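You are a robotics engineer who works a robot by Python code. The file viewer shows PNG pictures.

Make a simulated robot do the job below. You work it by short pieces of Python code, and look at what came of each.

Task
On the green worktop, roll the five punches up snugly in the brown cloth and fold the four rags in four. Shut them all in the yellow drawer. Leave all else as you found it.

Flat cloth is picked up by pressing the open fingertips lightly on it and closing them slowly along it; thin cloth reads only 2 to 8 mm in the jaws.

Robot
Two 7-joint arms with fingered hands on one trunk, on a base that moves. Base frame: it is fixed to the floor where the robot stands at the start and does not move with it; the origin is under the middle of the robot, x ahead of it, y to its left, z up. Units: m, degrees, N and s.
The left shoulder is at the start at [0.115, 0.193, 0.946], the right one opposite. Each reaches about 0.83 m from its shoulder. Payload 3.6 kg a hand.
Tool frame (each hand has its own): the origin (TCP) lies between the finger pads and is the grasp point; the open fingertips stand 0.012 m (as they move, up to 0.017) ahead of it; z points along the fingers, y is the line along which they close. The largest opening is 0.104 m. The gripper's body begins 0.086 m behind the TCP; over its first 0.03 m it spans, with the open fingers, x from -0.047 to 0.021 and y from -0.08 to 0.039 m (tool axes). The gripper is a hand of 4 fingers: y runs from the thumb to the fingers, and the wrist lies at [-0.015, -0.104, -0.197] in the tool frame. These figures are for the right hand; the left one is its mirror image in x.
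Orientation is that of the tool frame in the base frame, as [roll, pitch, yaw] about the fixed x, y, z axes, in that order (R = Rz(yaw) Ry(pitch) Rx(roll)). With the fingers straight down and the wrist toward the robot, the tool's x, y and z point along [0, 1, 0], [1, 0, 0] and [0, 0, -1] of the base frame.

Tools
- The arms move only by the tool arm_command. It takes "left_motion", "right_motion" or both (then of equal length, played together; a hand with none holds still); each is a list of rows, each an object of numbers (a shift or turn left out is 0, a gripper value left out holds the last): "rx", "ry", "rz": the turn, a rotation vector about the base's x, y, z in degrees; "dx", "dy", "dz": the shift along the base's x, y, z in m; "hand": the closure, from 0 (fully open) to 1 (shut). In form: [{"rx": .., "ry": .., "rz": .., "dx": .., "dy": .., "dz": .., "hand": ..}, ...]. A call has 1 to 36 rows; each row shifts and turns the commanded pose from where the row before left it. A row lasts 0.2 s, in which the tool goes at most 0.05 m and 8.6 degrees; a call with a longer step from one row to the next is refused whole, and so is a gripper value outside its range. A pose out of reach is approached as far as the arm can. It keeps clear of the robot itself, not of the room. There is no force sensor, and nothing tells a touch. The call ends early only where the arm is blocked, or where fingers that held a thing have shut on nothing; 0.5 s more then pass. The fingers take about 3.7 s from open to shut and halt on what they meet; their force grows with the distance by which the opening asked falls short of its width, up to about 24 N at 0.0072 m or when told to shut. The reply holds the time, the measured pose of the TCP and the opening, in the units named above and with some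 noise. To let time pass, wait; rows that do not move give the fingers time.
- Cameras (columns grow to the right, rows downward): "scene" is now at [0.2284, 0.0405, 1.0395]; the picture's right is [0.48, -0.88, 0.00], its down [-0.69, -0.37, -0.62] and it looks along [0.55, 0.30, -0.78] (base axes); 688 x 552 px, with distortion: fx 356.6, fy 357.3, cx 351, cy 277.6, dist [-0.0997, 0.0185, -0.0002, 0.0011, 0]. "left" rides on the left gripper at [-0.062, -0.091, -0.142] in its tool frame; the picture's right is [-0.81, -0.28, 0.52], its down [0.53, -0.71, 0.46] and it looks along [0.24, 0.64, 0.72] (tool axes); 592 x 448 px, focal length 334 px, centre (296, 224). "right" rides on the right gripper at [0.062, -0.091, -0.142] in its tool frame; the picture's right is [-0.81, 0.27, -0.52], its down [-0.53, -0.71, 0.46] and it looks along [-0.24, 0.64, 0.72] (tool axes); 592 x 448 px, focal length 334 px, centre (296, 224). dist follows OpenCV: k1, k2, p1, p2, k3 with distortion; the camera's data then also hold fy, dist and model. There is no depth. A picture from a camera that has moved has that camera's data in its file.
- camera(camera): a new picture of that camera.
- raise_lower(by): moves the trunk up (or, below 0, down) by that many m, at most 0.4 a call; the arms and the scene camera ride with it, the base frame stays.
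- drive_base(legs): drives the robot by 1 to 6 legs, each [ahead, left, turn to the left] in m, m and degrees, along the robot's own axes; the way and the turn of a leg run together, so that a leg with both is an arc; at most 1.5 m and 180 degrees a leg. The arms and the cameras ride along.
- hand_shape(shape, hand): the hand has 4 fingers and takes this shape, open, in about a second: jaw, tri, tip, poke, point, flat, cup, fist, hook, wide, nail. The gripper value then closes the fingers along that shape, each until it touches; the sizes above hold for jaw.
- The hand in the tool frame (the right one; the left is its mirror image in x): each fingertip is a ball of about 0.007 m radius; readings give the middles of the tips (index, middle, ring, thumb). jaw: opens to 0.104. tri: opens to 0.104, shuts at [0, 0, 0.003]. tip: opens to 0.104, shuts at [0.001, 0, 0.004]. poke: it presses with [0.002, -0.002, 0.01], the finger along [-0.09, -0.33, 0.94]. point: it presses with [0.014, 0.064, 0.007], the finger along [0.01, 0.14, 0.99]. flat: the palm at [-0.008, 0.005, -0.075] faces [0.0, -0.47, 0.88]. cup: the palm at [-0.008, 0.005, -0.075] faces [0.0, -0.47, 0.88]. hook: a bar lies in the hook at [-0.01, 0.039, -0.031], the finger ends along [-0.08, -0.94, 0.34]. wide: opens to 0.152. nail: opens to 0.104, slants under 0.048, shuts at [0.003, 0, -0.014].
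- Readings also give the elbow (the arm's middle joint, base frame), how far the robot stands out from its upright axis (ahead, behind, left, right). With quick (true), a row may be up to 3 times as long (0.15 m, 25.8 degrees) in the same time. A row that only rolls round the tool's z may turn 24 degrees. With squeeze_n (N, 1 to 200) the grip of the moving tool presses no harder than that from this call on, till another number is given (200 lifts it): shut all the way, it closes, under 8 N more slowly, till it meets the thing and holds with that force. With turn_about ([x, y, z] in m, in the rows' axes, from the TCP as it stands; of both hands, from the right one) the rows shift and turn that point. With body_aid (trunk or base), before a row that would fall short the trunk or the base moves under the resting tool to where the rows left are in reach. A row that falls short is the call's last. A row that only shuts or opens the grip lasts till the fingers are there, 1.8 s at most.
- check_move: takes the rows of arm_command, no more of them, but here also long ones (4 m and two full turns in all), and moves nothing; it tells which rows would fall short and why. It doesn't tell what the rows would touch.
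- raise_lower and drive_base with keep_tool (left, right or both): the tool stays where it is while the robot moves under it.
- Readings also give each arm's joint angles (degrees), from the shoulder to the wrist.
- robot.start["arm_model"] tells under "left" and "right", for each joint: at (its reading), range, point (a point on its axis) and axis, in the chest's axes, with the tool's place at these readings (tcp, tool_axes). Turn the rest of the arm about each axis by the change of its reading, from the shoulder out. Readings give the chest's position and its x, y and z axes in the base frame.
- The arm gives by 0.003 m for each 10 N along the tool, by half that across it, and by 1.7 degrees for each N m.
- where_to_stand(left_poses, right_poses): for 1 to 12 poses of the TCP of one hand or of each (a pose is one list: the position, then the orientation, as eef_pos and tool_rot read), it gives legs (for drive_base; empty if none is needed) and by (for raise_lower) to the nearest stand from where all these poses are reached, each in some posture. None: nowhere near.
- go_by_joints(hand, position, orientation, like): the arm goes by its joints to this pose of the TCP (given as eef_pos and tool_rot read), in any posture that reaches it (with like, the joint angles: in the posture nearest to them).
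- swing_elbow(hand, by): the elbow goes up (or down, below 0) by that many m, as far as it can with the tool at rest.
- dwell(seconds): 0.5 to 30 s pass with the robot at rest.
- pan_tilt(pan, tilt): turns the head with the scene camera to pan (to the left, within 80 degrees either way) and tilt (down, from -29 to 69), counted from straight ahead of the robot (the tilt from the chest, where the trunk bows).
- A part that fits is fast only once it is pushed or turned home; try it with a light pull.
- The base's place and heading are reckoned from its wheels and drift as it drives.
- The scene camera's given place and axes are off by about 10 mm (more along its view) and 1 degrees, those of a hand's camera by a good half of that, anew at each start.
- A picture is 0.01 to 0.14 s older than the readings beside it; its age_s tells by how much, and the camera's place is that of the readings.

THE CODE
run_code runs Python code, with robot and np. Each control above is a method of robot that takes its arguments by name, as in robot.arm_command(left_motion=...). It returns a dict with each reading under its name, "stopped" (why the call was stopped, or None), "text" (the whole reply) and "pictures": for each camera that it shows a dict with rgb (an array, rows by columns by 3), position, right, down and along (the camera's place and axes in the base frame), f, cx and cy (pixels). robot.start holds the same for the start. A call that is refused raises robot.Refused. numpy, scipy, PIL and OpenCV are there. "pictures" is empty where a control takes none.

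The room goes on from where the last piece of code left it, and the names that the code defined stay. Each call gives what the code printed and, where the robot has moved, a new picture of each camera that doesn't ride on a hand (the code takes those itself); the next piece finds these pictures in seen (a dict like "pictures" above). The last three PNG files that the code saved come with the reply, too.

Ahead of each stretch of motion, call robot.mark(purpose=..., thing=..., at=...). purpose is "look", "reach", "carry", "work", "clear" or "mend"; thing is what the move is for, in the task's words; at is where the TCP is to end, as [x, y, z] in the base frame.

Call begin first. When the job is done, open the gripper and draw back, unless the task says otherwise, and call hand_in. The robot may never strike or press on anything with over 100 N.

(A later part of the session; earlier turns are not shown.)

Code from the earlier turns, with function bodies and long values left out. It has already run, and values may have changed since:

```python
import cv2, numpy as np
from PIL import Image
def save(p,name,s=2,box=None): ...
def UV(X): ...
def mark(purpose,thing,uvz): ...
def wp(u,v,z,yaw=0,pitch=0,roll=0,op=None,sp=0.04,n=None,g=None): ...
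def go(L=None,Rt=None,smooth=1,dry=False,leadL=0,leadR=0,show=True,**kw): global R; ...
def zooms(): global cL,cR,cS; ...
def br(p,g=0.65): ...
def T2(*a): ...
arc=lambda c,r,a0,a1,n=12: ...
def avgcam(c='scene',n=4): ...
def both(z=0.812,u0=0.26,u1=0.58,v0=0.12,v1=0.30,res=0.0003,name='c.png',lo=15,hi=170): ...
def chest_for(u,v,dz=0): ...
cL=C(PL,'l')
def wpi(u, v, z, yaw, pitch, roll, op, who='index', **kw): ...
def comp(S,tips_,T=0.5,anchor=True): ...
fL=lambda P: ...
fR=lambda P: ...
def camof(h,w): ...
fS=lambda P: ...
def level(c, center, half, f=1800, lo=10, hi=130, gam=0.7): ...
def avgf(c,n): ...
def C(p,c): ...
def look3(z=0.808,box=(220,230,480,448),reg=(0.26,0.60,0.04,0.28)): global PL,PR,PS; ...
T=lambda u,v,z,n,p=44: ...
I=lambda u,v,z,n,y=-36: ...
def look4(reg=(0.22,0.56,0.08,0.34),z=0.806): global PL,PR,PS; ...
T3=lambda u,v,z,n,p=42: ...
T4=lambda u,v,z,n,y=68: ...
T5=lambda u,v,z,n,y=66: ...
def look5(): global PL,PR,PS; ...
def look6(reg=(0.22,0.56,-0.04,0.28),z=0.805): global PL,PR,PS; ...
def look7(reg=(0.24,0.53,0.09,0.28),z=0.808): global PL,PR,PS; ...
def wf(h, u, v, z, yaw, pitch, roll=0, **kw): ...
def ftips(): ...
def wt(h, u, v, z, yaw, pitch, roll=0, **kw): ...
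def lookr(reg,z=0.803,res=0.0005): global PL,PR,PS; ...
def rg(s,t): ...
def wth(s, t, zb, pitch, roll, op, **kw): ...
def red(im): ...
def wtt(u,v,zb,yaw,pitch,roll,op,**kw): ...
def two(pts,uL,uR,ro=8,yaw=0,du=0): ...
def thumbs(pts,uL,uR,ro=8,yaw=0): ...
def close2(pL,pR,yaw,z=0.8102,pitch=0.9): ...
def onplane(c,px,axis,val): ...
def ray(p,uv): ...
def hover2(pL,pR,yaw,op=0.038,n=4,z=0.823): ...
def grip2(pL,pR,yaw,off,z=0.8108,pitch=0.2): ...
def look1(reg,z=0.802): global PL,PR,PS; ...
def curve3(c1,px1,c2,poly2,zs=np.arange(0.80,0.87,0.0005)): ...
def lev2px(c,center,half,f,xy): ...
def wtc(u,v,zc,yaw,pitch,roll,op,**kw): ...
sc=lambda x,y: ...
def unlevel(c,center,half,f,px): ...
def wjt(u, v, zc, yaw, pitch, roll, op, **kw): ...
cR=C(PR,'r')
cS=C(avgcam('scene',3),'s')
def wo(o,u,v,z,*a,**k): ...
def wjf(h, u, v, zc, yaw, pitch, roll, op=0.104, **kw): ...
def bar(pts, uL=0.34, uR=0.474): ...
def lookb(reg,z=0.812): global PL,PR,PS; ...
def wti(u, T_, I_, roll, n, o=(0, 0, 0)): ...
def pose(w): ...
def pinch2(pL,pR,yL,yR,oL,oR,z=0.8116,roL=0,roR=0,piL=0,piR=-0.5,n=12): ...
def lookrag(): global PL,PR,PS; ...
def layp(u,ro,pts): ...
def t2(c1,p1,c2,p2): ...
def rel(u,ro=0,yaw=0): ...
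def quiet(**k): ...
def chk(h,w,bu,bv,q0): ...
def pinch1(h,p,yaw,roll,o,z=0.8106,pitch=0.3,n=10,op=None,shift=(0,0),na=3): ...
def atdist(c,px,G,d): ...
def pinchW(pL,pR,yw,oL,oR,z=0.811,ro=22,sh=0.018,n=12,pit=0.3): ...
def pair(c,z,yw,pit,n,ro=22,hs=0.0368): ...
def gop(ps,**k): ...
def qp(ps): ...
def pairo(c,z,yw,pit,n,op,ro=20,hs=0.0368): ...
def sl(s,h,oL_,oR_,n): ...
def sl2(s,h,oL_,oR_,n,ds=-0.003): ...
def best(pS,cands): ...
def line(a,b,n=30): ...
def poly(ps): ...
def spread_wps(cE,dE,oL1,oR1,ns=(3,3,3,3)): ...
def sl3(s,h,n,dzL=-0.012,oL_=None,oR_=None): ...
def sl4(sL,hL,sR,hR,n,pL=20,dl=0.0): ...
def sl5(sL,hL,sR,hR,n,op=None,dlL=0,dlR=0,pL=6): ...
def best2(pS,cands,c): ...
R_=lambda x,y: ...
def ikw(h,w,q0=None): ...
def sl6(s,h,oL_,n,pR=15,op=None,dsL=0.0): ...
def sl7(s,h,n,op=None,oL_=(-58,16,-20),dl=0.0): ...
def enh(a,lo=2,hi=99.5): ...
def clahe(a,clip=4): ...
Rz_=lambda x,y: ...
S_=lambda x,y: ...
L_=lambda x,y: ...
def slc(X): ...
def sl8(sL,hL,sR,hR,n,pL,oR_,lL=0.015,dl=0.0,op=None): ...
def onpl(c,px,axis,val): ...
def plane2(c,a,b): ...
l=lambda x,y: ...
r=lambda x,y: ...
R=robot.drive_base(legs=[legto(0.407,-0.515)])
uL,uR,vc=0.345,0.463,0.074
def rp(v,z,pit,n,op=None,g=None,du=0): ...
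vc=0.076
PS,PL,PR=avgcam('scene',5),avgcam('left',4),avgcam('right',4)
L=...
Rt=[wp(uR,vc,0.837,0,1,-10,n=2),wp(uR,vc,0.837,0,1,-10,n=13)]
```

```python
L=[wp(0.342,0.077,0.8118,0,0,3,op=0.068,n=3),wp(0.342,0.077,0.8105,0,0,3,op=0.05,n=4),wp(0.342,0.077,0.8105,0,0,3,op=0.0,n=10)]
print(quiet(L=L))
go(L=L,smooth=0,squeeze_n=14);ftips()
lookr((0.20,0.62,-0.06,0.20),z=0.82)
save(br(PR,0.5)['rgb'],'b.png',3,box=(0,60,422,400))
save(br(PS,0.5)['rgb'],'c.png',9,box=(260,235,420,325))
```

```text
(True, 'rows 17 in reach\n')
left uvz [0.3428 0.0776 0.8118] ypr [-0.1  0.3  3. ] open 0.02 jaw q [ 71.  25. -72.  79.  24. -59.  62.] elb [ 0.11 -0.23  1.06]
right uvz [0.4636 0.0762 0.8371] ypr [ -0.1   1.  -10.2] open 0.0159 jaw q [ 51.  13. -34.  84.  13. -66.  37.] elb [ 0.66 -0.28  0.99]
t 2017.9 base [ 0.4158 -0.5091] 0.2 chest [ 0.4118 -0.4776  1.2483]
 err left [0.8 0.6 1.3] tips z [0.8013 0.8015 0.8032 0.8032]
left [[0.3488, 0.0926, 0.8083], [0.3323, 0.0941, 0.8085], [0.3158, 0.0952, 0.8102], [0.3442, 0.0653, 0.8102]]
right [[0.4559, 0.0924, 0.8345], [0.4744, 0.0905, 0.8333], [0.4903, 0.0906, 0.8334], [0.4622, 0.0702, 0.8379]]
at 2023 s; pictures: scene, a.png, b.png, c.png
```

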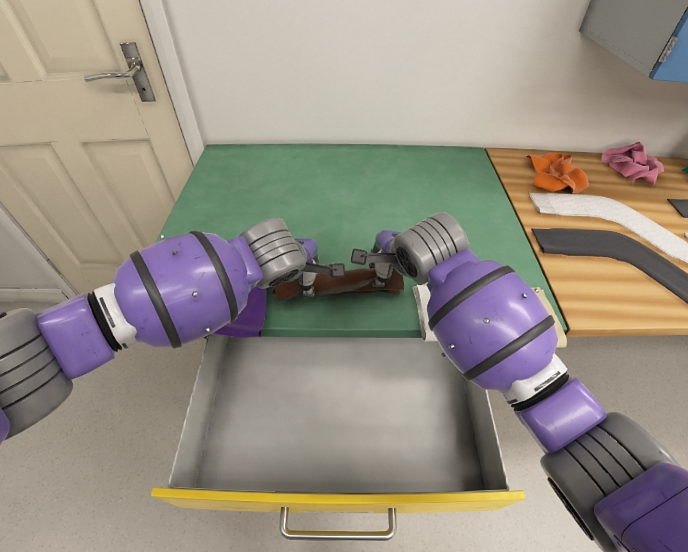

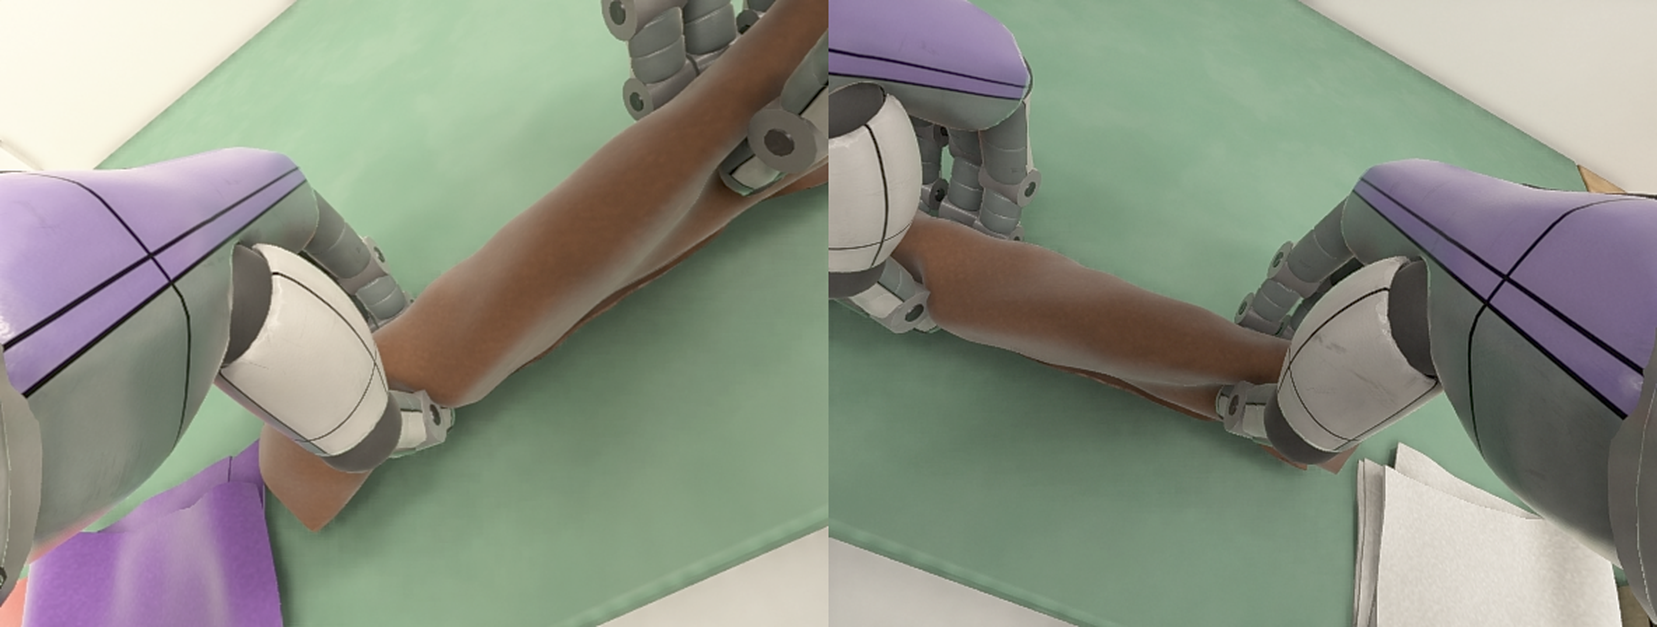

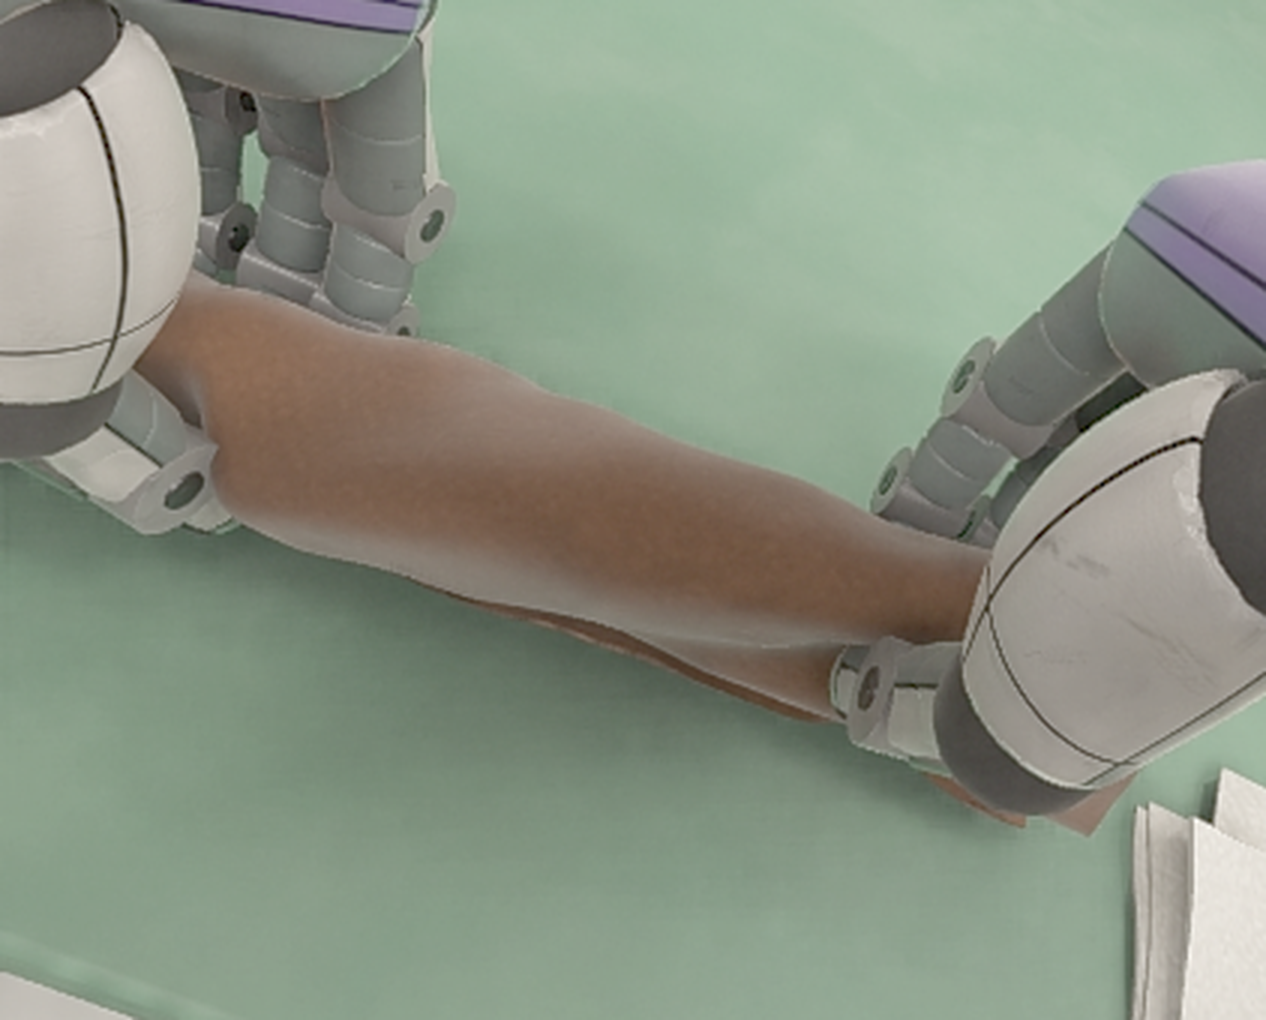

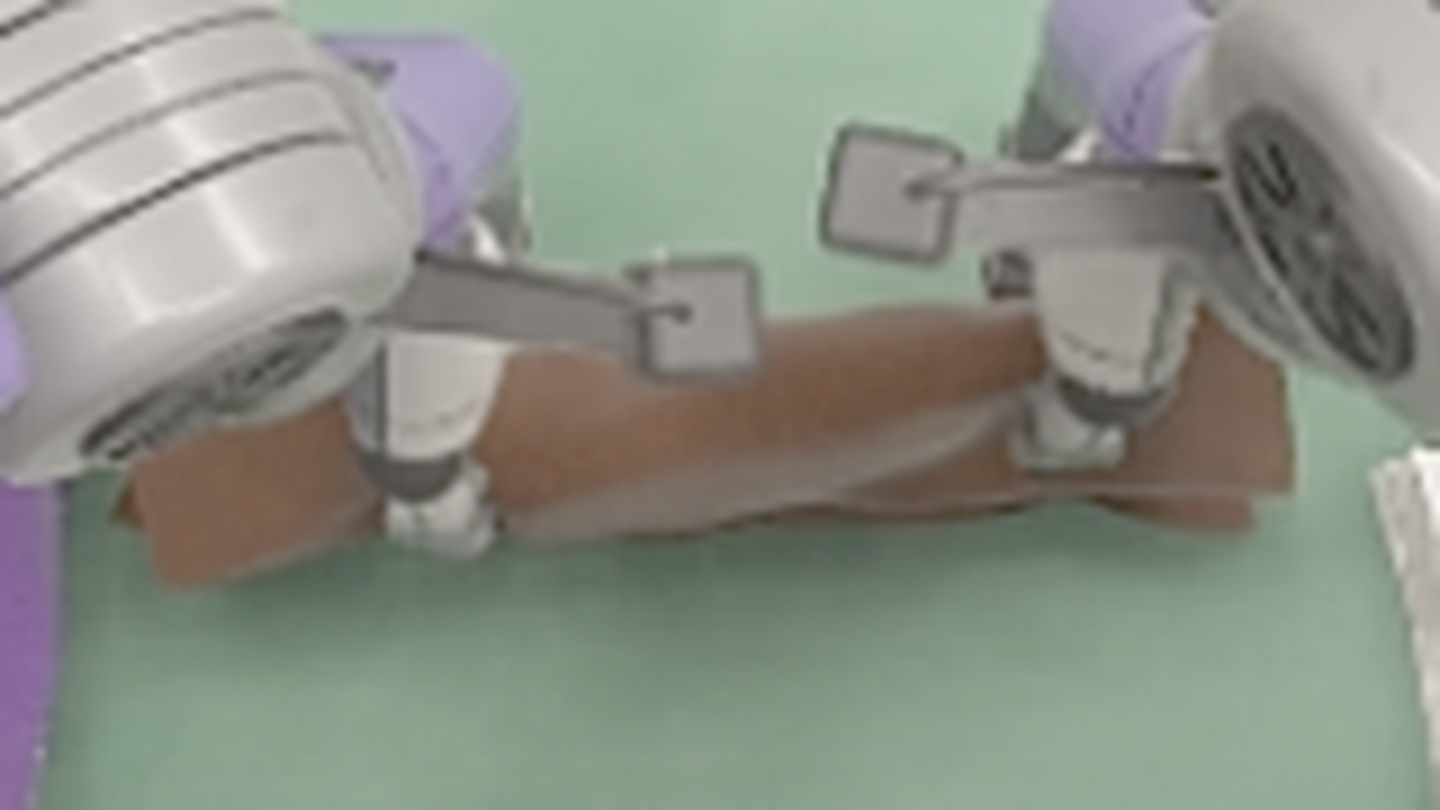

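```python
def rq(v,z,pit,n,dz=0.007,opL=None,opR=None,du=0): return wp(0.342+du,v+0.001,z-dz,0,pit,4,n=n,op=opL),wp(uR+du,v,z,0,pit+1,-10,n=n,op=opR)
mark('carry','roll of punches',(0.342,0.07,0.868))
ps=[(wp(0.342,0.077,0.832,0,0,4,n=3),wp(uR,vc,0.839,0,1,-10,n=3)),rq(0.072,0.875,0,5)]
print(qp(ps))
gop(ps,squeeze_n=14);ftips()
lookr((0.20,0.62,-0.06,0.20),z=0.86)
save(br(PR,0.5)['rgb'],'b.png',3,box=(0,60,422,400))
save(br(PS,0.5)['rgb'],'c.png',9,box=(260,225,420,325))
```

```text
(True, 'rows 8 in reach\n')
left uvz [0.3422 0.073  0.8681] ypr [-0.2 -0.2  3.9] open 0.0087 jaw q [ 75.  28. -70.  88.  29. -66.  61.] elb [ 0.1  -0.22  1.08]
right uvz [0.4636 0.0723 0.8751] ypr [ -0.1   1.  -10.3] open 0.0157 jaw q [ 52.  13. -33.  90.  15. -73.  38.] elb [ 0.66 -0.28  0.99]
t 2026.4 base [ 0.4158 -0.5091] 0.2 chest [ 0.4118 -0.4774  1.2488]
 err left [0.2 0.  0.1] tips z [0.858  0.8561 0.8598 0.8603]
 err right [0.6 0.3 0.1] tips z [0.8661 0.8632 0.8643 0.8679]
left [[0.3474, 0.0857, 0.865], [0.3328, 0.083, 0.8631], [0.3152, 0.0868, 0.8668], [0.3441, 0.0664, 0.8673]]
right [[0.4566, 0.0873, 0.8731], [0.4732, 0.0861, 0.8702], [0.4904, 0.0867, 0.8713], [0.4635, 0.0671, 0.8749]]
at 2029 s; pictures: scene, a.png, b.png, c.png
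```

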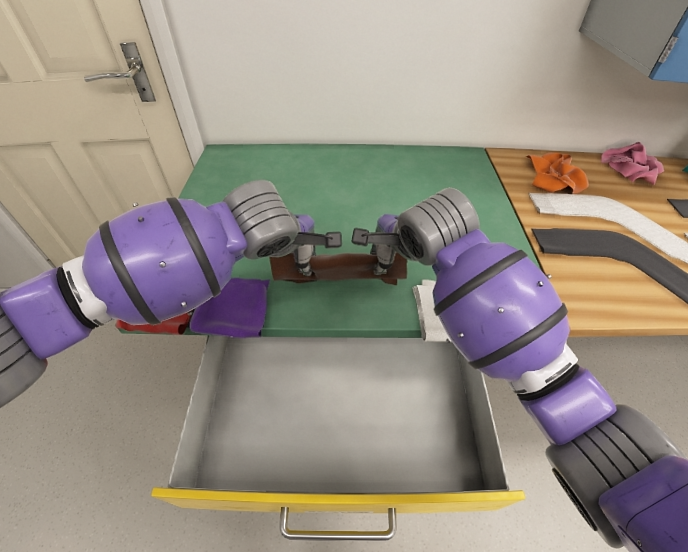

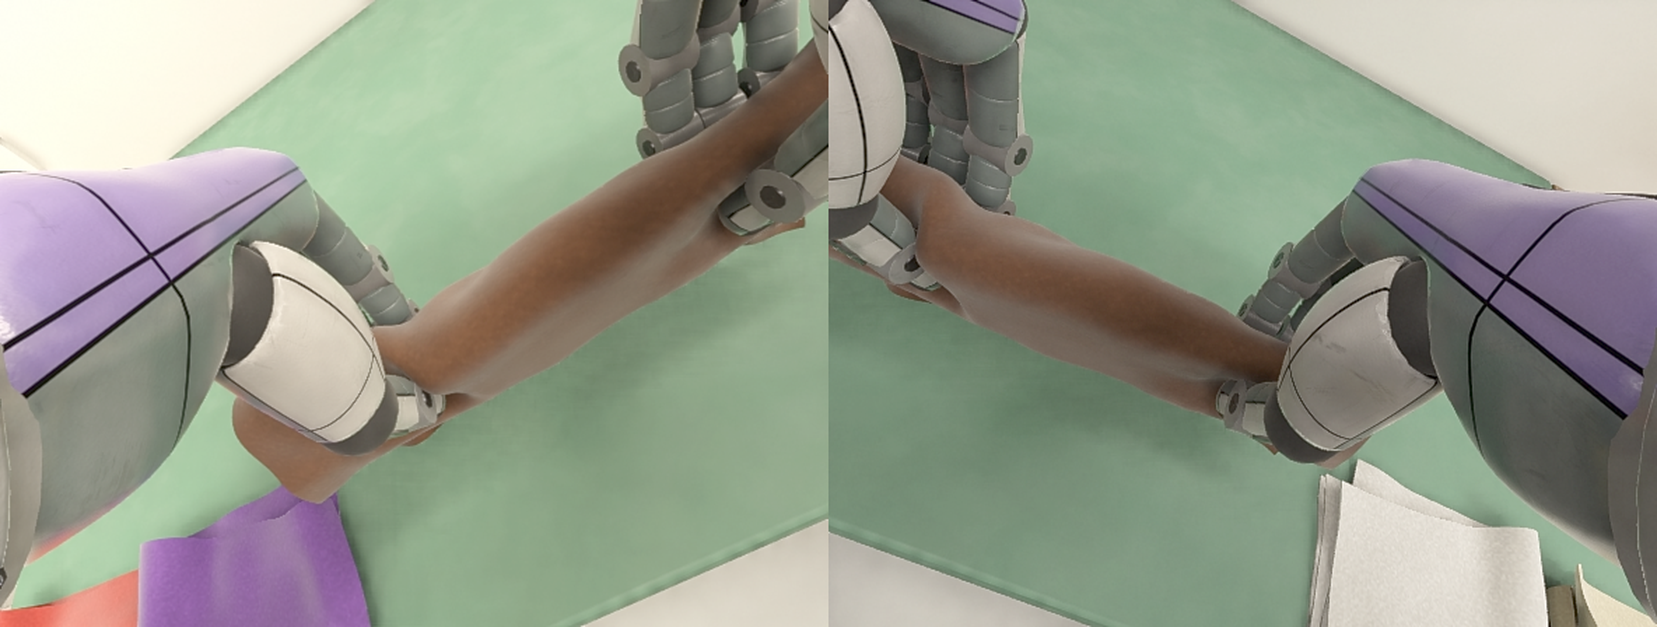

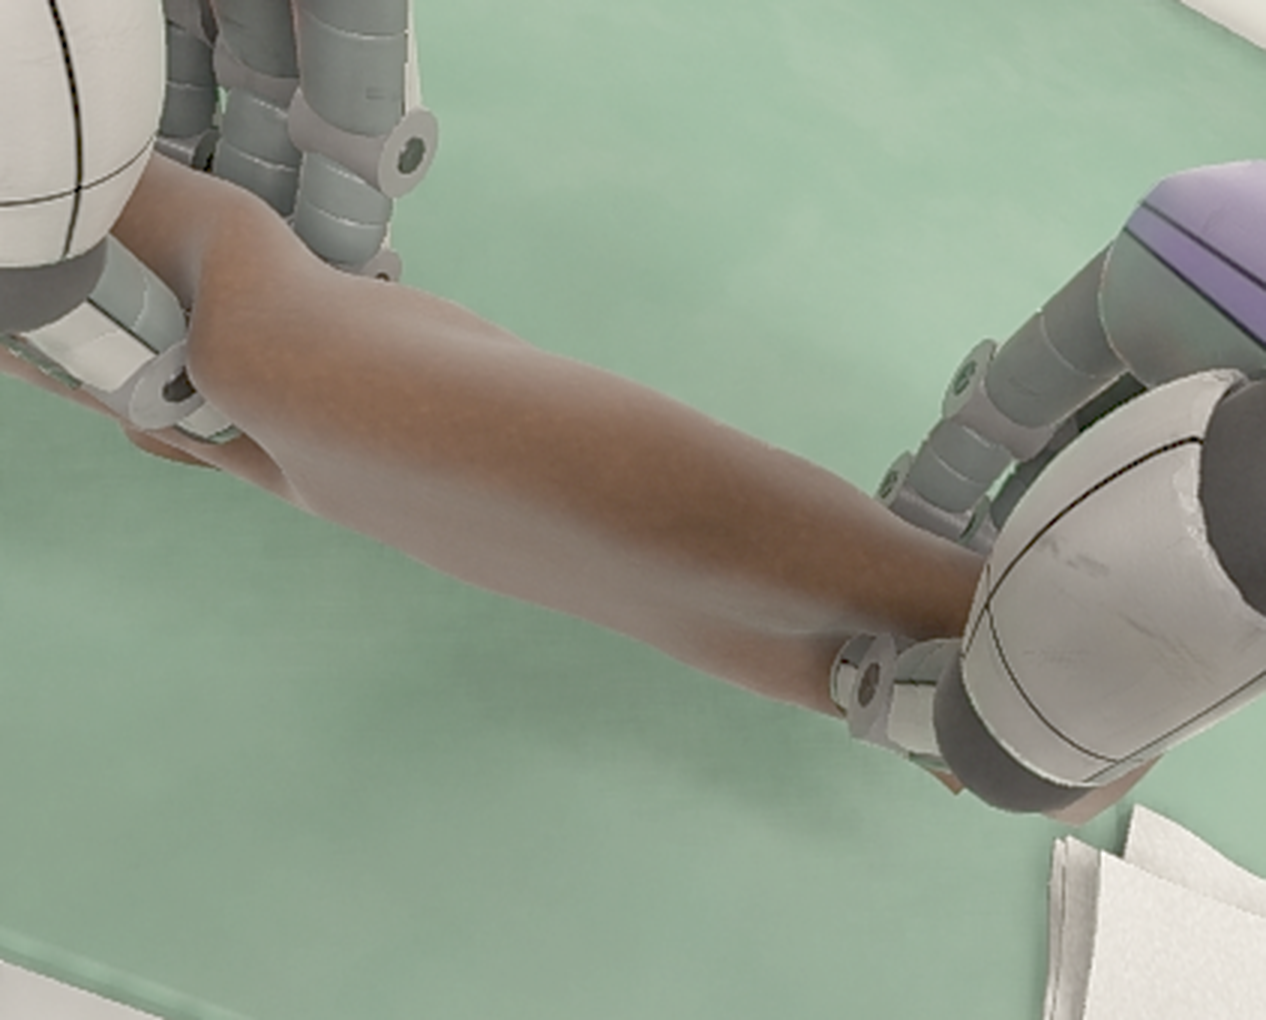

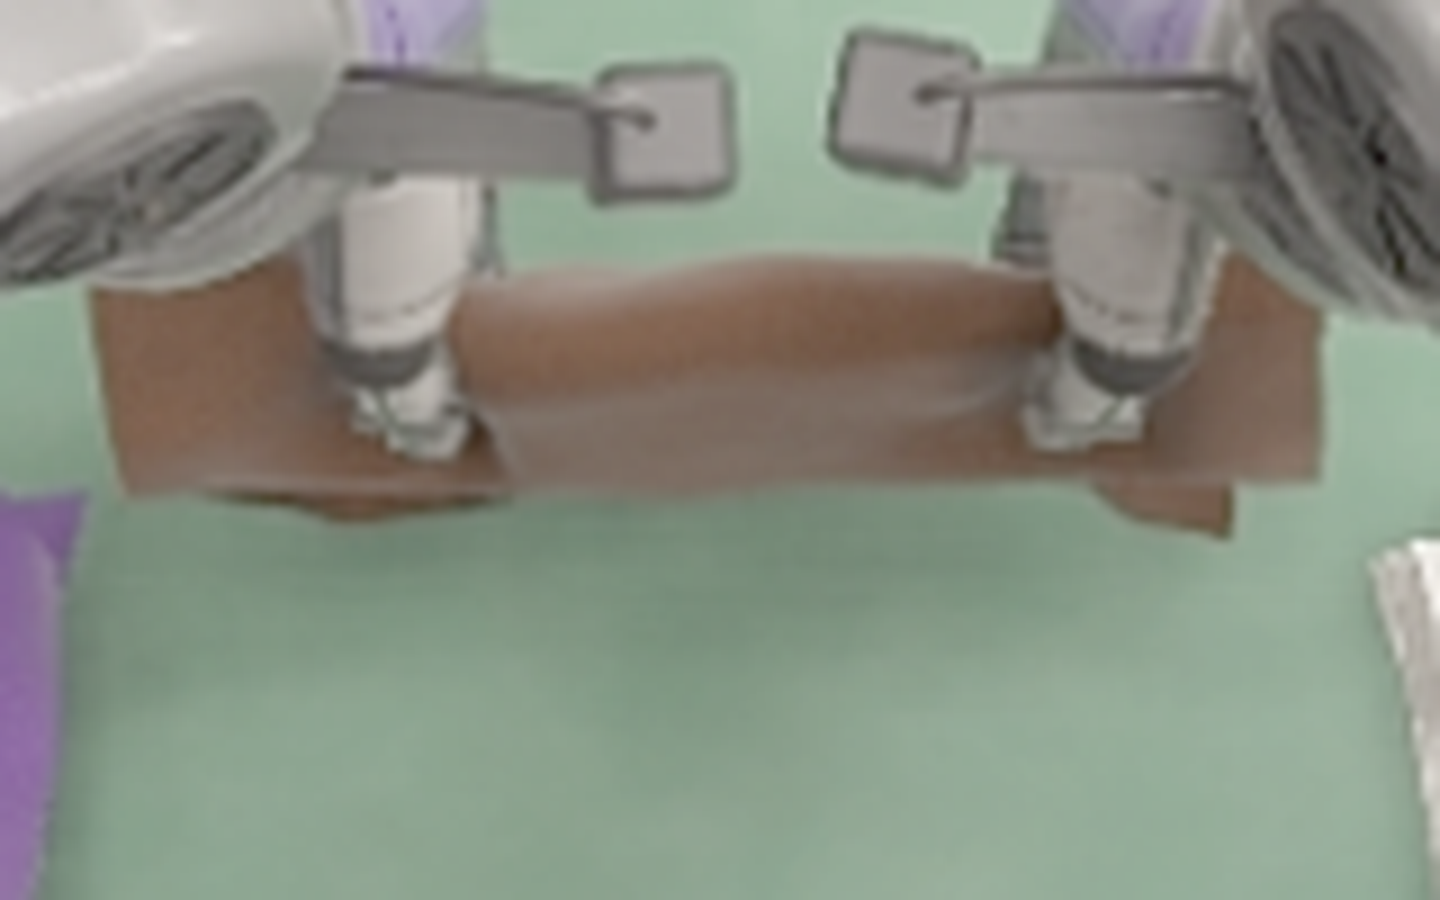

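```python
s=lambda x,y:(260+x/9-0.44,225+y/9-0.44)
print('tail corner',t2(cS,s(1230,537),cL,(805/1.4,225/1.4)),t2(cS,s(1230,537),cR,(958/3-0.33,60+793/3-0.33)))
print('roll right low corner',t2(cS,s(1318,480),cR,(1085/3,60+822/3)))
print('roll left low corner',t2(cS,s(130,495),cL,(322/1.4,500/1.4)))
print('left tail',t2(cS,s(350,520),cL,(415/1.4,447/1.4)),t2(cS,s(350,520),cR,(170/3,60+460/3)))
ps=[rq(0.02,0.878,0,3),rq(-0.06,0.868,0,4),rq(-0.10,0.83,0,3),rq(-0.10,0.745,1,5)]
print(qp(ps))
```

```text
tail corner (array([0.5  , 0.081, 0.82 ]), 0.0004) (array([0.5  , 0.08 , 0.821]), 0.0003)
roll right low corner (array([0.513, 0.066, 0.858]), 0.0023)
roll left low corner (array([0.283, 0.057, 0.854]), 0.001)
left tail (array([0.323, 0.065, 0.839]), 0.001) (array([0.321, 0.075, 0.825]), 0.003)
(True, 'rows 15 in reach\n')
at 2029 s; pictures: scene
```

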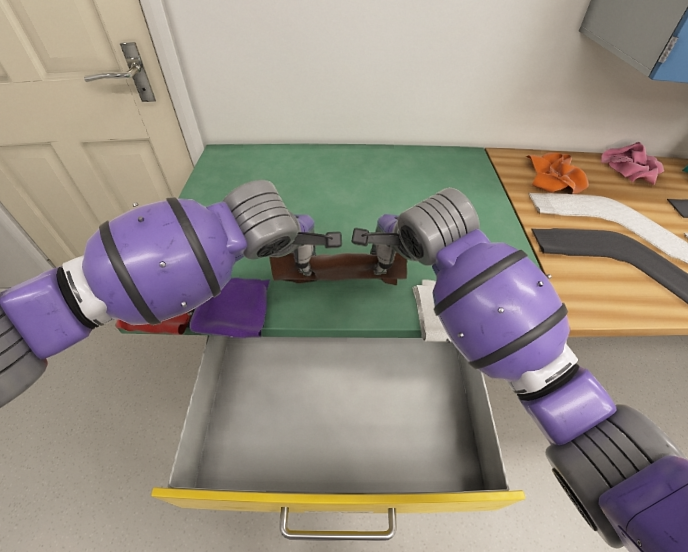

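```python
mark('carry','roll of punches',(0.345,-0.115,0.73))
ps=[rq(0.03,0.882,0,3,du=0.002),rq(-0.065,0.875,0,4,du=0.003),rq(-0.112,0.835,0,3,du=0.003),rq(-0.118,0.738,1,6,du=0.003)]
gop(ps,squeeze_n=14);ftips()
lookr((0.14,0.66,-0.28,0.04),z=0.667)
save(br(PS,0.5)['rgb'],'b.png',3.4,box=(140,250,540,520))
```

```text
left uvz [ 0.3455 -0.1169  0.7305] ypr [0.1 0.8 4.2] open 0.007 jaw q [ 51.  36. -82. 107.  -3. -66.  87.] elb [ 0.06 -0.32  1.01]
right uvz [ 0.4668 -0.1182  0.7377] ypr [ -0.1   1.9 -10.3] open 0.0154 jaw q [ 19.  23. -40. 108.  -7. -58.  53.] elb [ 0.71 -0.45  0.95]
t 2032.6 base [ 0.4158 -0.5091] 0.2 chest [ 0.4118 -0.4771  1.2481]
 err left [ 0.5  0.1 -0.5] tips z [0.7203 0.7192 0.7223 0.7229]
 err right [ 0.8 -0.2 -0.3] tips z [0.7289 0.7261 0.7271 0.7305]
left [[0.3526, -0.1065, 0.7273], [0.3352, -0.1082, 0.7262], [0.3184, -0.1032, 0.7293], [0.3456, -0.1232, 0.7299]]
right [[0.4598, -0.1033, 0.7359], [0.4764, -0.1044, 0.7331], [0.4936, -0.1038, 0.7341], [0.4654, -0.1239, 0.7375]]
at 2033 s; pictures: scene, a.png, b.png
```

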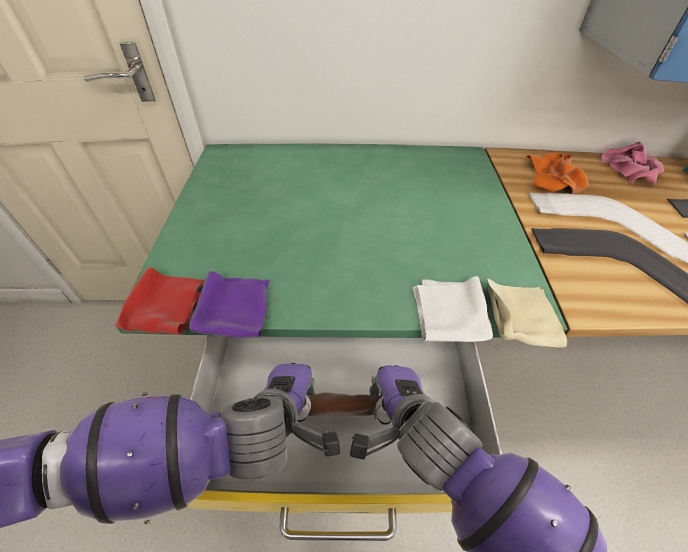

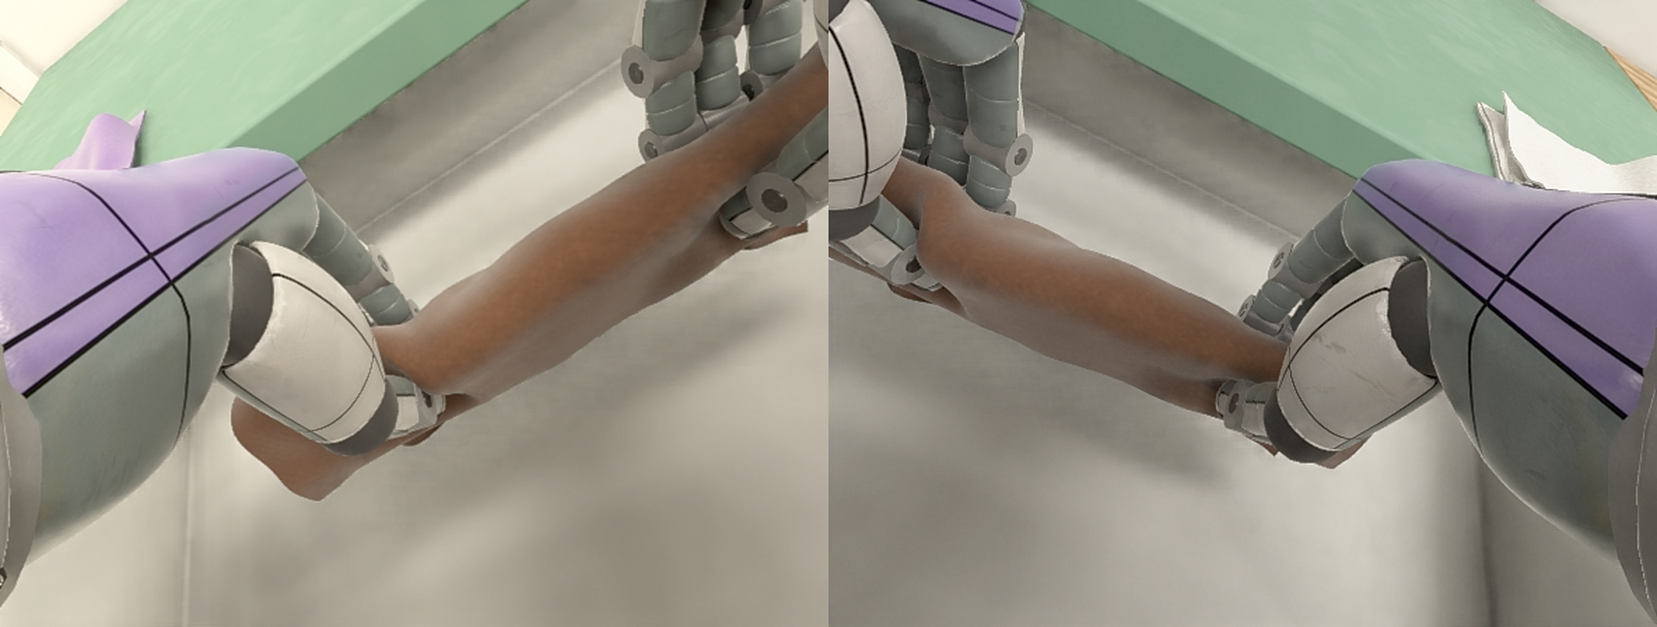

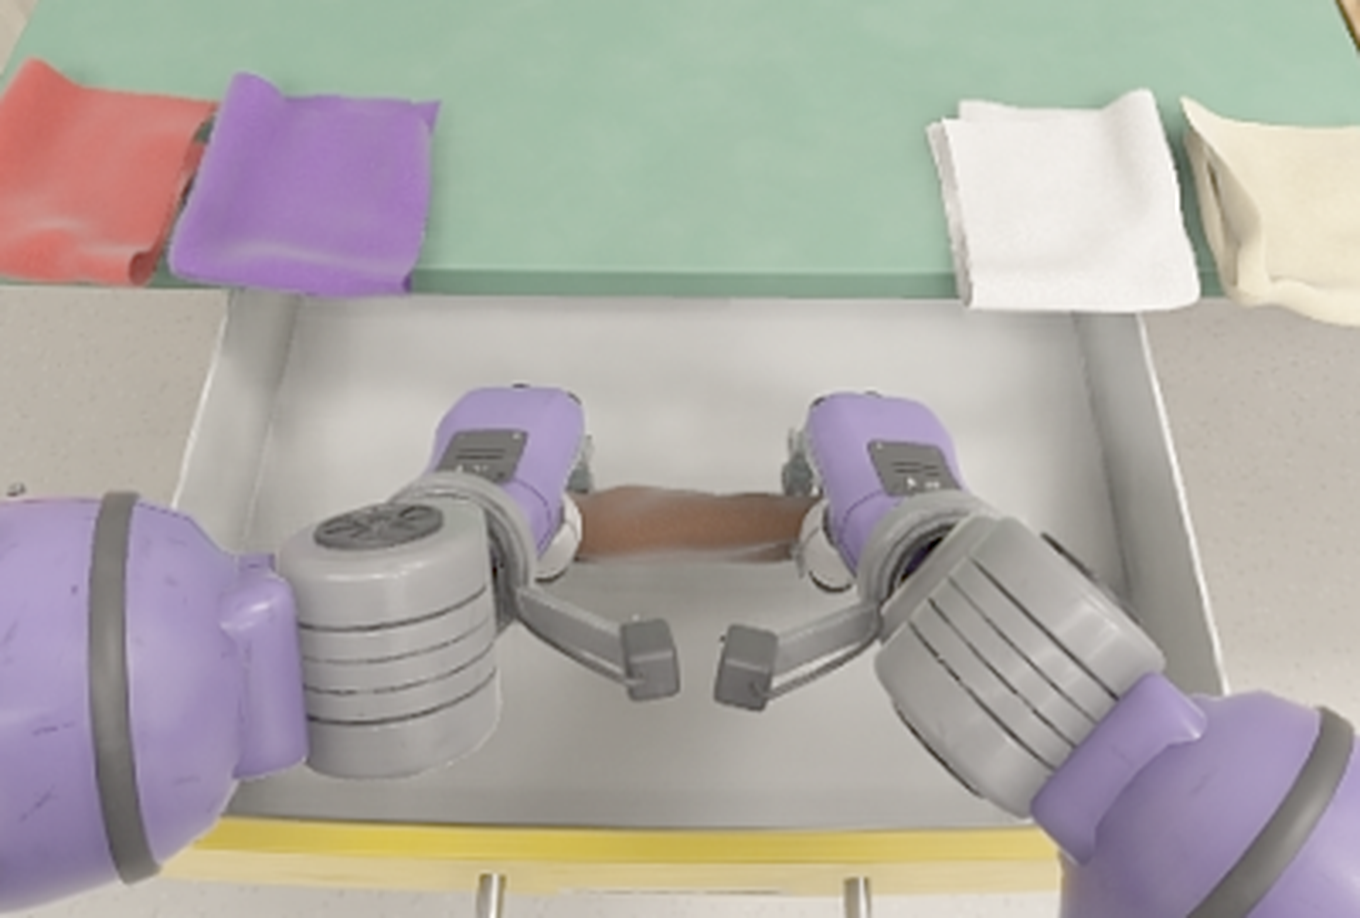

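```python
s=lambda x,y:(140+x/3.4-0.35,250+y/3.4-0.35)
def xp(c,px,pl):
    o=np.array(c['position']);d=ray(c,np.array(px,float)).ravel();return np.round(UV(o+d*(((pl[0]-o)@pl[1])/(d@pl[1]))),4)
pl=plane2(cL,(190/1.4,440/1.4),(186/1.4,620/1.4))
print([xp(cS,s(*p),pl) for p in ((296,310),(257,530))])
pl=plane2(cR,((1483-829)/1.4,470/1.4),((1493-829)/1.4,620/1.4))
print([xp(cS,s(*p),pl) for p in ((1075,320),(1128,590))])
for z in (0.664,0.668): print(z,onpl(cL,(360/1.4,228/1.4),2,z),onpl(cL,(615/1.4,62/1.4),2,z),onpl(cR,((1030-829)/1.4,100/1.4),2,z),onpl(cR,((1280-829)/1.4,236/1.4),2,z))
print(onpl(cS,s(600,824),2,0.768),onpl(cS,s(600,858),2,0.768))
Image.fromarray(np.hstack([clahe(PL['rgb'],3),clahe(PR['rgb'],3)])).resize((1657,627)).save('a.png')
```

```text
[array([0.1521, 0.0421, 0.6637]), array([ 0.1651, -0.1021,  0.6705])]
[array([0.6381, 0.0391, 0.6796]), array([ 0.6448, -0.1221,  0.6674])]
0.664 [0.3197 0.0783 0.664 ] [0.5305 0.0807 0.664 ] [0.2666 0.0789 0.664 ] [0.4746 0.0715 0.664 ]
0.668 [0.3211 0.0727 0.668 ] [0.5278 0.0751 0.668 ] [0.2696 0.0736 0.668 ] [0.4738 0.0663 0.668 ]
[ 0.3745 -0.2553  0.768 ] [ 0.3754 -0.268   0.768 ]
at 2033 s; pictures: a.png
```

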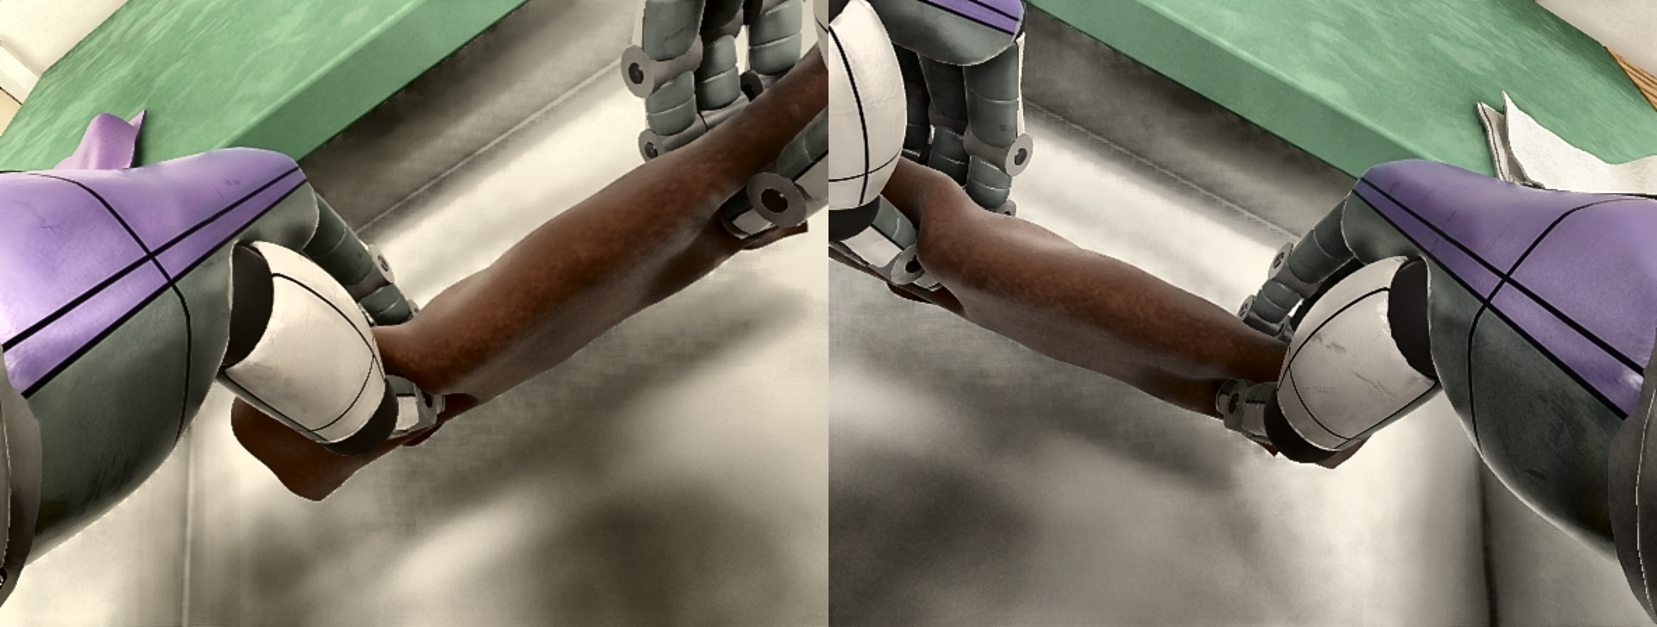

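```python
mark('carry','roll of punches',(0.345,-0.06,0.685))
ps=[rq(-0.108,0.722,2,2,du=0.003),rq(-0.088,0.708,3,2,du=0.003,dz=0.006),rq(-0.069,0.698,4,2,du=0.003,dz=0.005),rq(-0.061,0.690,4,2,du=0.003,dz=0.004)]
gop(ps,squeeze_n=14);ftips()
lookr((0.20,0.62,-0.18,0.04),z=0.675)
save(br(PS,0.5)['rgb'],'b.png',3.4,box=(140,250,540,520))
```

```text
left uvz [ 0.3455 -0.0604  0.6861] ypr [-0.2  4.   4.3] open 0.007 jaw q [ 53.  30. -82.  88.  -6. -54.  88.] elb [ 0.09 -0.31  1.  ]
right uvz [ 0.4667 -0.0614  0.6907] ypr [ -0.1   4.8 -10.3] open 0.0154 jaw q [ 26.  18. -40.  89.  -8. -45.  53.] elb [ 0.68 -0.41  0.94]
t 2035.4 base [ 0.4158 -0.5092] 0.2 chest [ 0.4118 -0.4776  1.2484]
 err left [ 0.5 -0.4  0.1] tips z [0.6765 0.6752 0.6786 0.6782]
 err right [ 0.7 -0.4  0.7] tips z [0.6827 0.6798 0.6804 0.6832]
left [[0.3527, -0.0499, 0.6835], [0.3352, -0.0514, 0.6822], [0.3185, -0.0466, 0.6856], [0.3456, -0.0667, 0.6852]]
right [[0.4597, -0.0464, 0.6897], [0.4763, -0.0474, 0.6868], [0.4942, -0.0463, 0.6874], [0.4653, -0.0671, 0.6902]]
at 2036 s; pictures: scene, a.png, c.png, b.png
```

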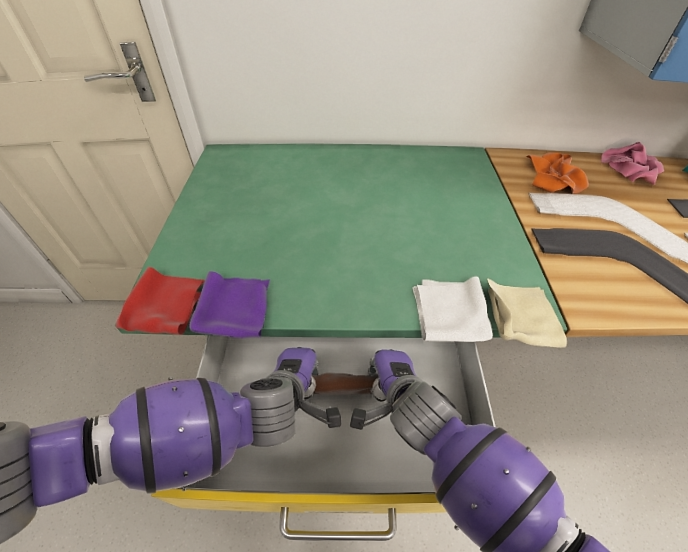

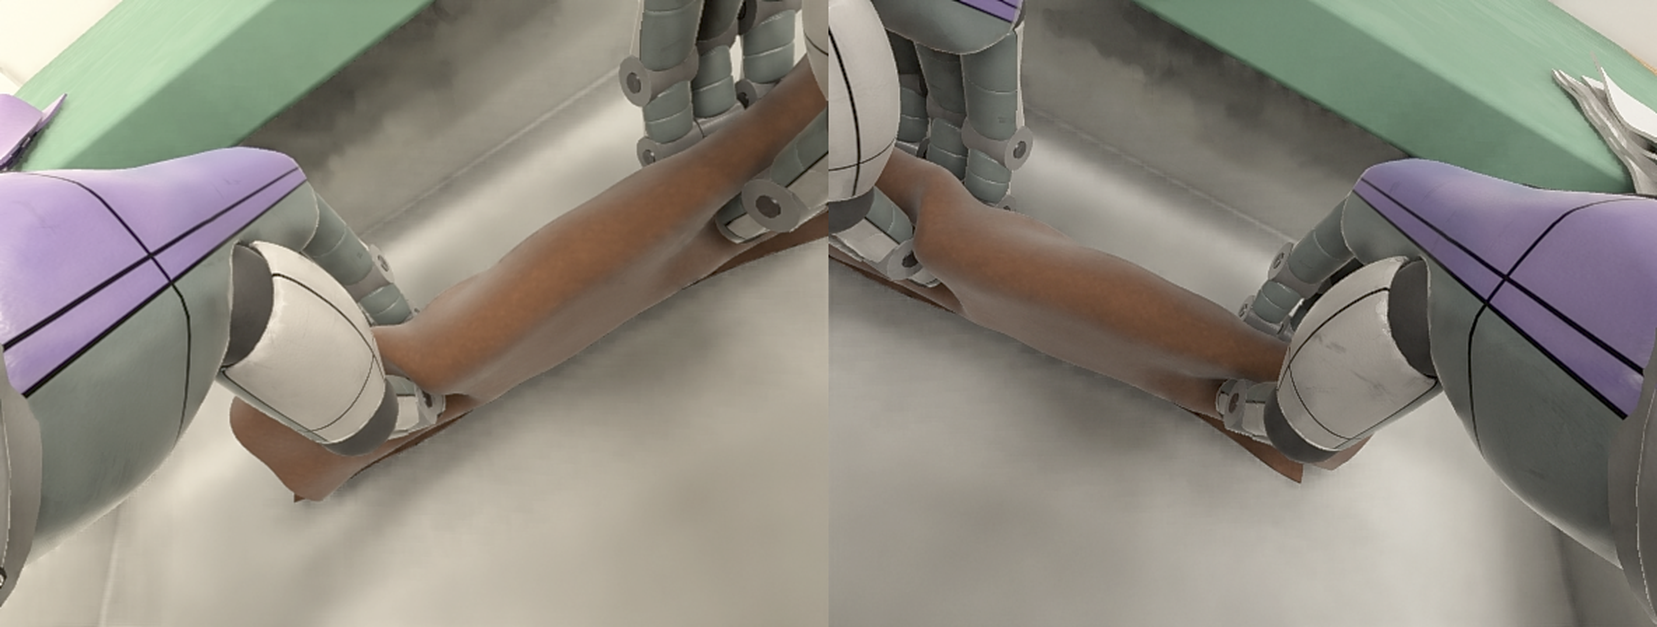

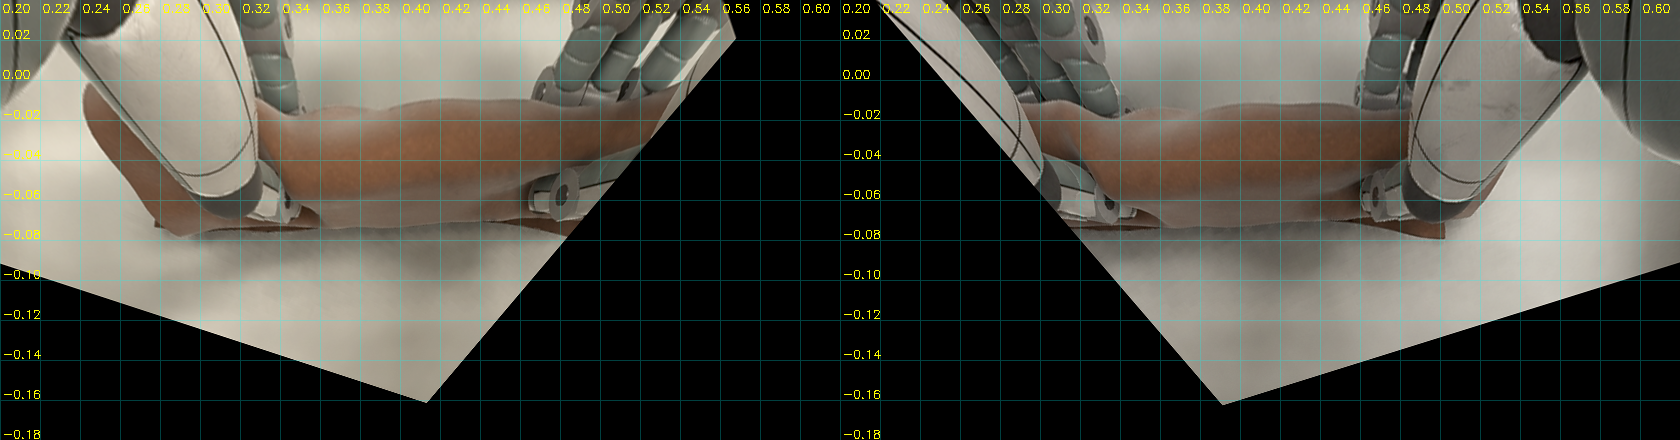

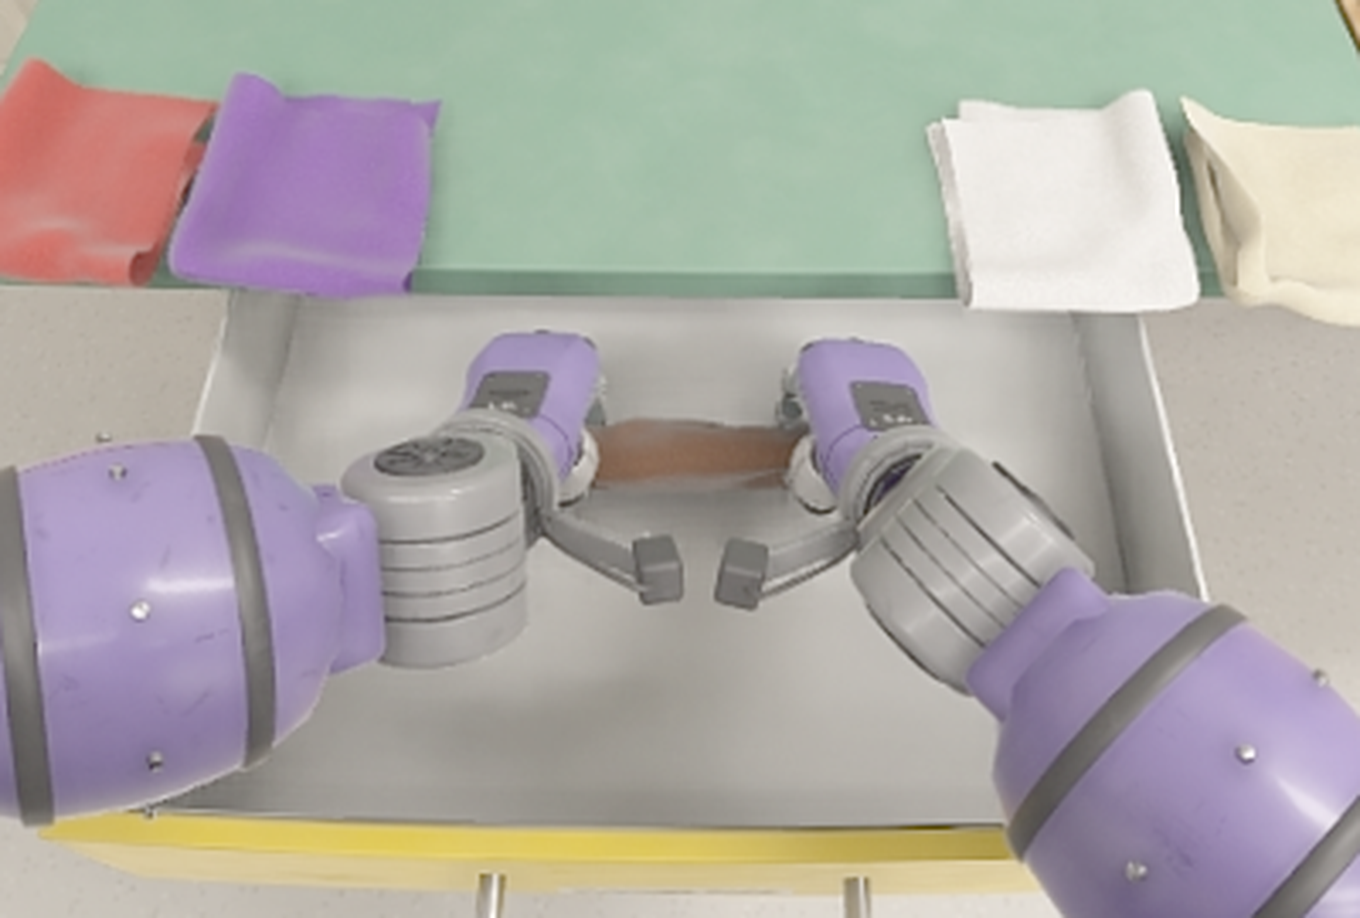

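```python
mark('clear','roll of punches',(0.345,-0.062,0.682))
ps=[rq(-0.060,0.6855,3,2,du=0.003,dz=0.003),rq(-0.060,0.685,3,3,du=0.003,dz=0.003,opL=0.018,opR=0.022),rq(-0.062,0.6845,3,12,du=0.003,dz=0.002,opL=0.066,opR=0.066)]
gop(ps,smooth=0,squeeze_n=14);ftips()
lookr((0.20,0.62,-0.18,0.04),z=0.68)
save(br(PS,0.5)['rgb'],'b.png',3.4,box=(140,250,540,520))
```

```text
left uvz [ 0.3457 -0.0614  0.6819] ypr [0.3 3.  4.3] open 0.0655 jaw q [ 53.  29. -82.  87.  -5. -54.  88.] elb [ 0.09 -0.31  1.  ]
right uvz [ 0.4668 -0.0624  0.6851] ypr [ -0.1   4.1 -10. ] open 0.0661 jaw q [ 26.  18. -40.  88.  -8. -44.  53.] elb [ 0.68 -0.41  0.94]
t 2041.9 base [ 0.4158 -0.5091] 0.2 chest [ 0.4118 -0.4776  1.2484]
 err left [ 0.7 -0.4 -0.6] tips z [0.6732 0.6726 0.6738 0.6699]
 err right [ 0.8 -0.4  0.6] tips z [0.6781 0.675  0.6768 0.6722]
left [[0.3521, -0.021, 0.6802], [0.3344, -0.0216, 0.6796], [0.3179, -0.0203, 0.6808], [0.3458, -0.1019, 0.6769]]
right [[0.4593, -0.0221, 0.6851], [0.477, -0.0231, 0.682], [0.4943, -0.0224, 0.6838], [0.467, -0.1035, 0.6792]]
at 2042 s; pictures: scene, a.png, c.png, b.png
```

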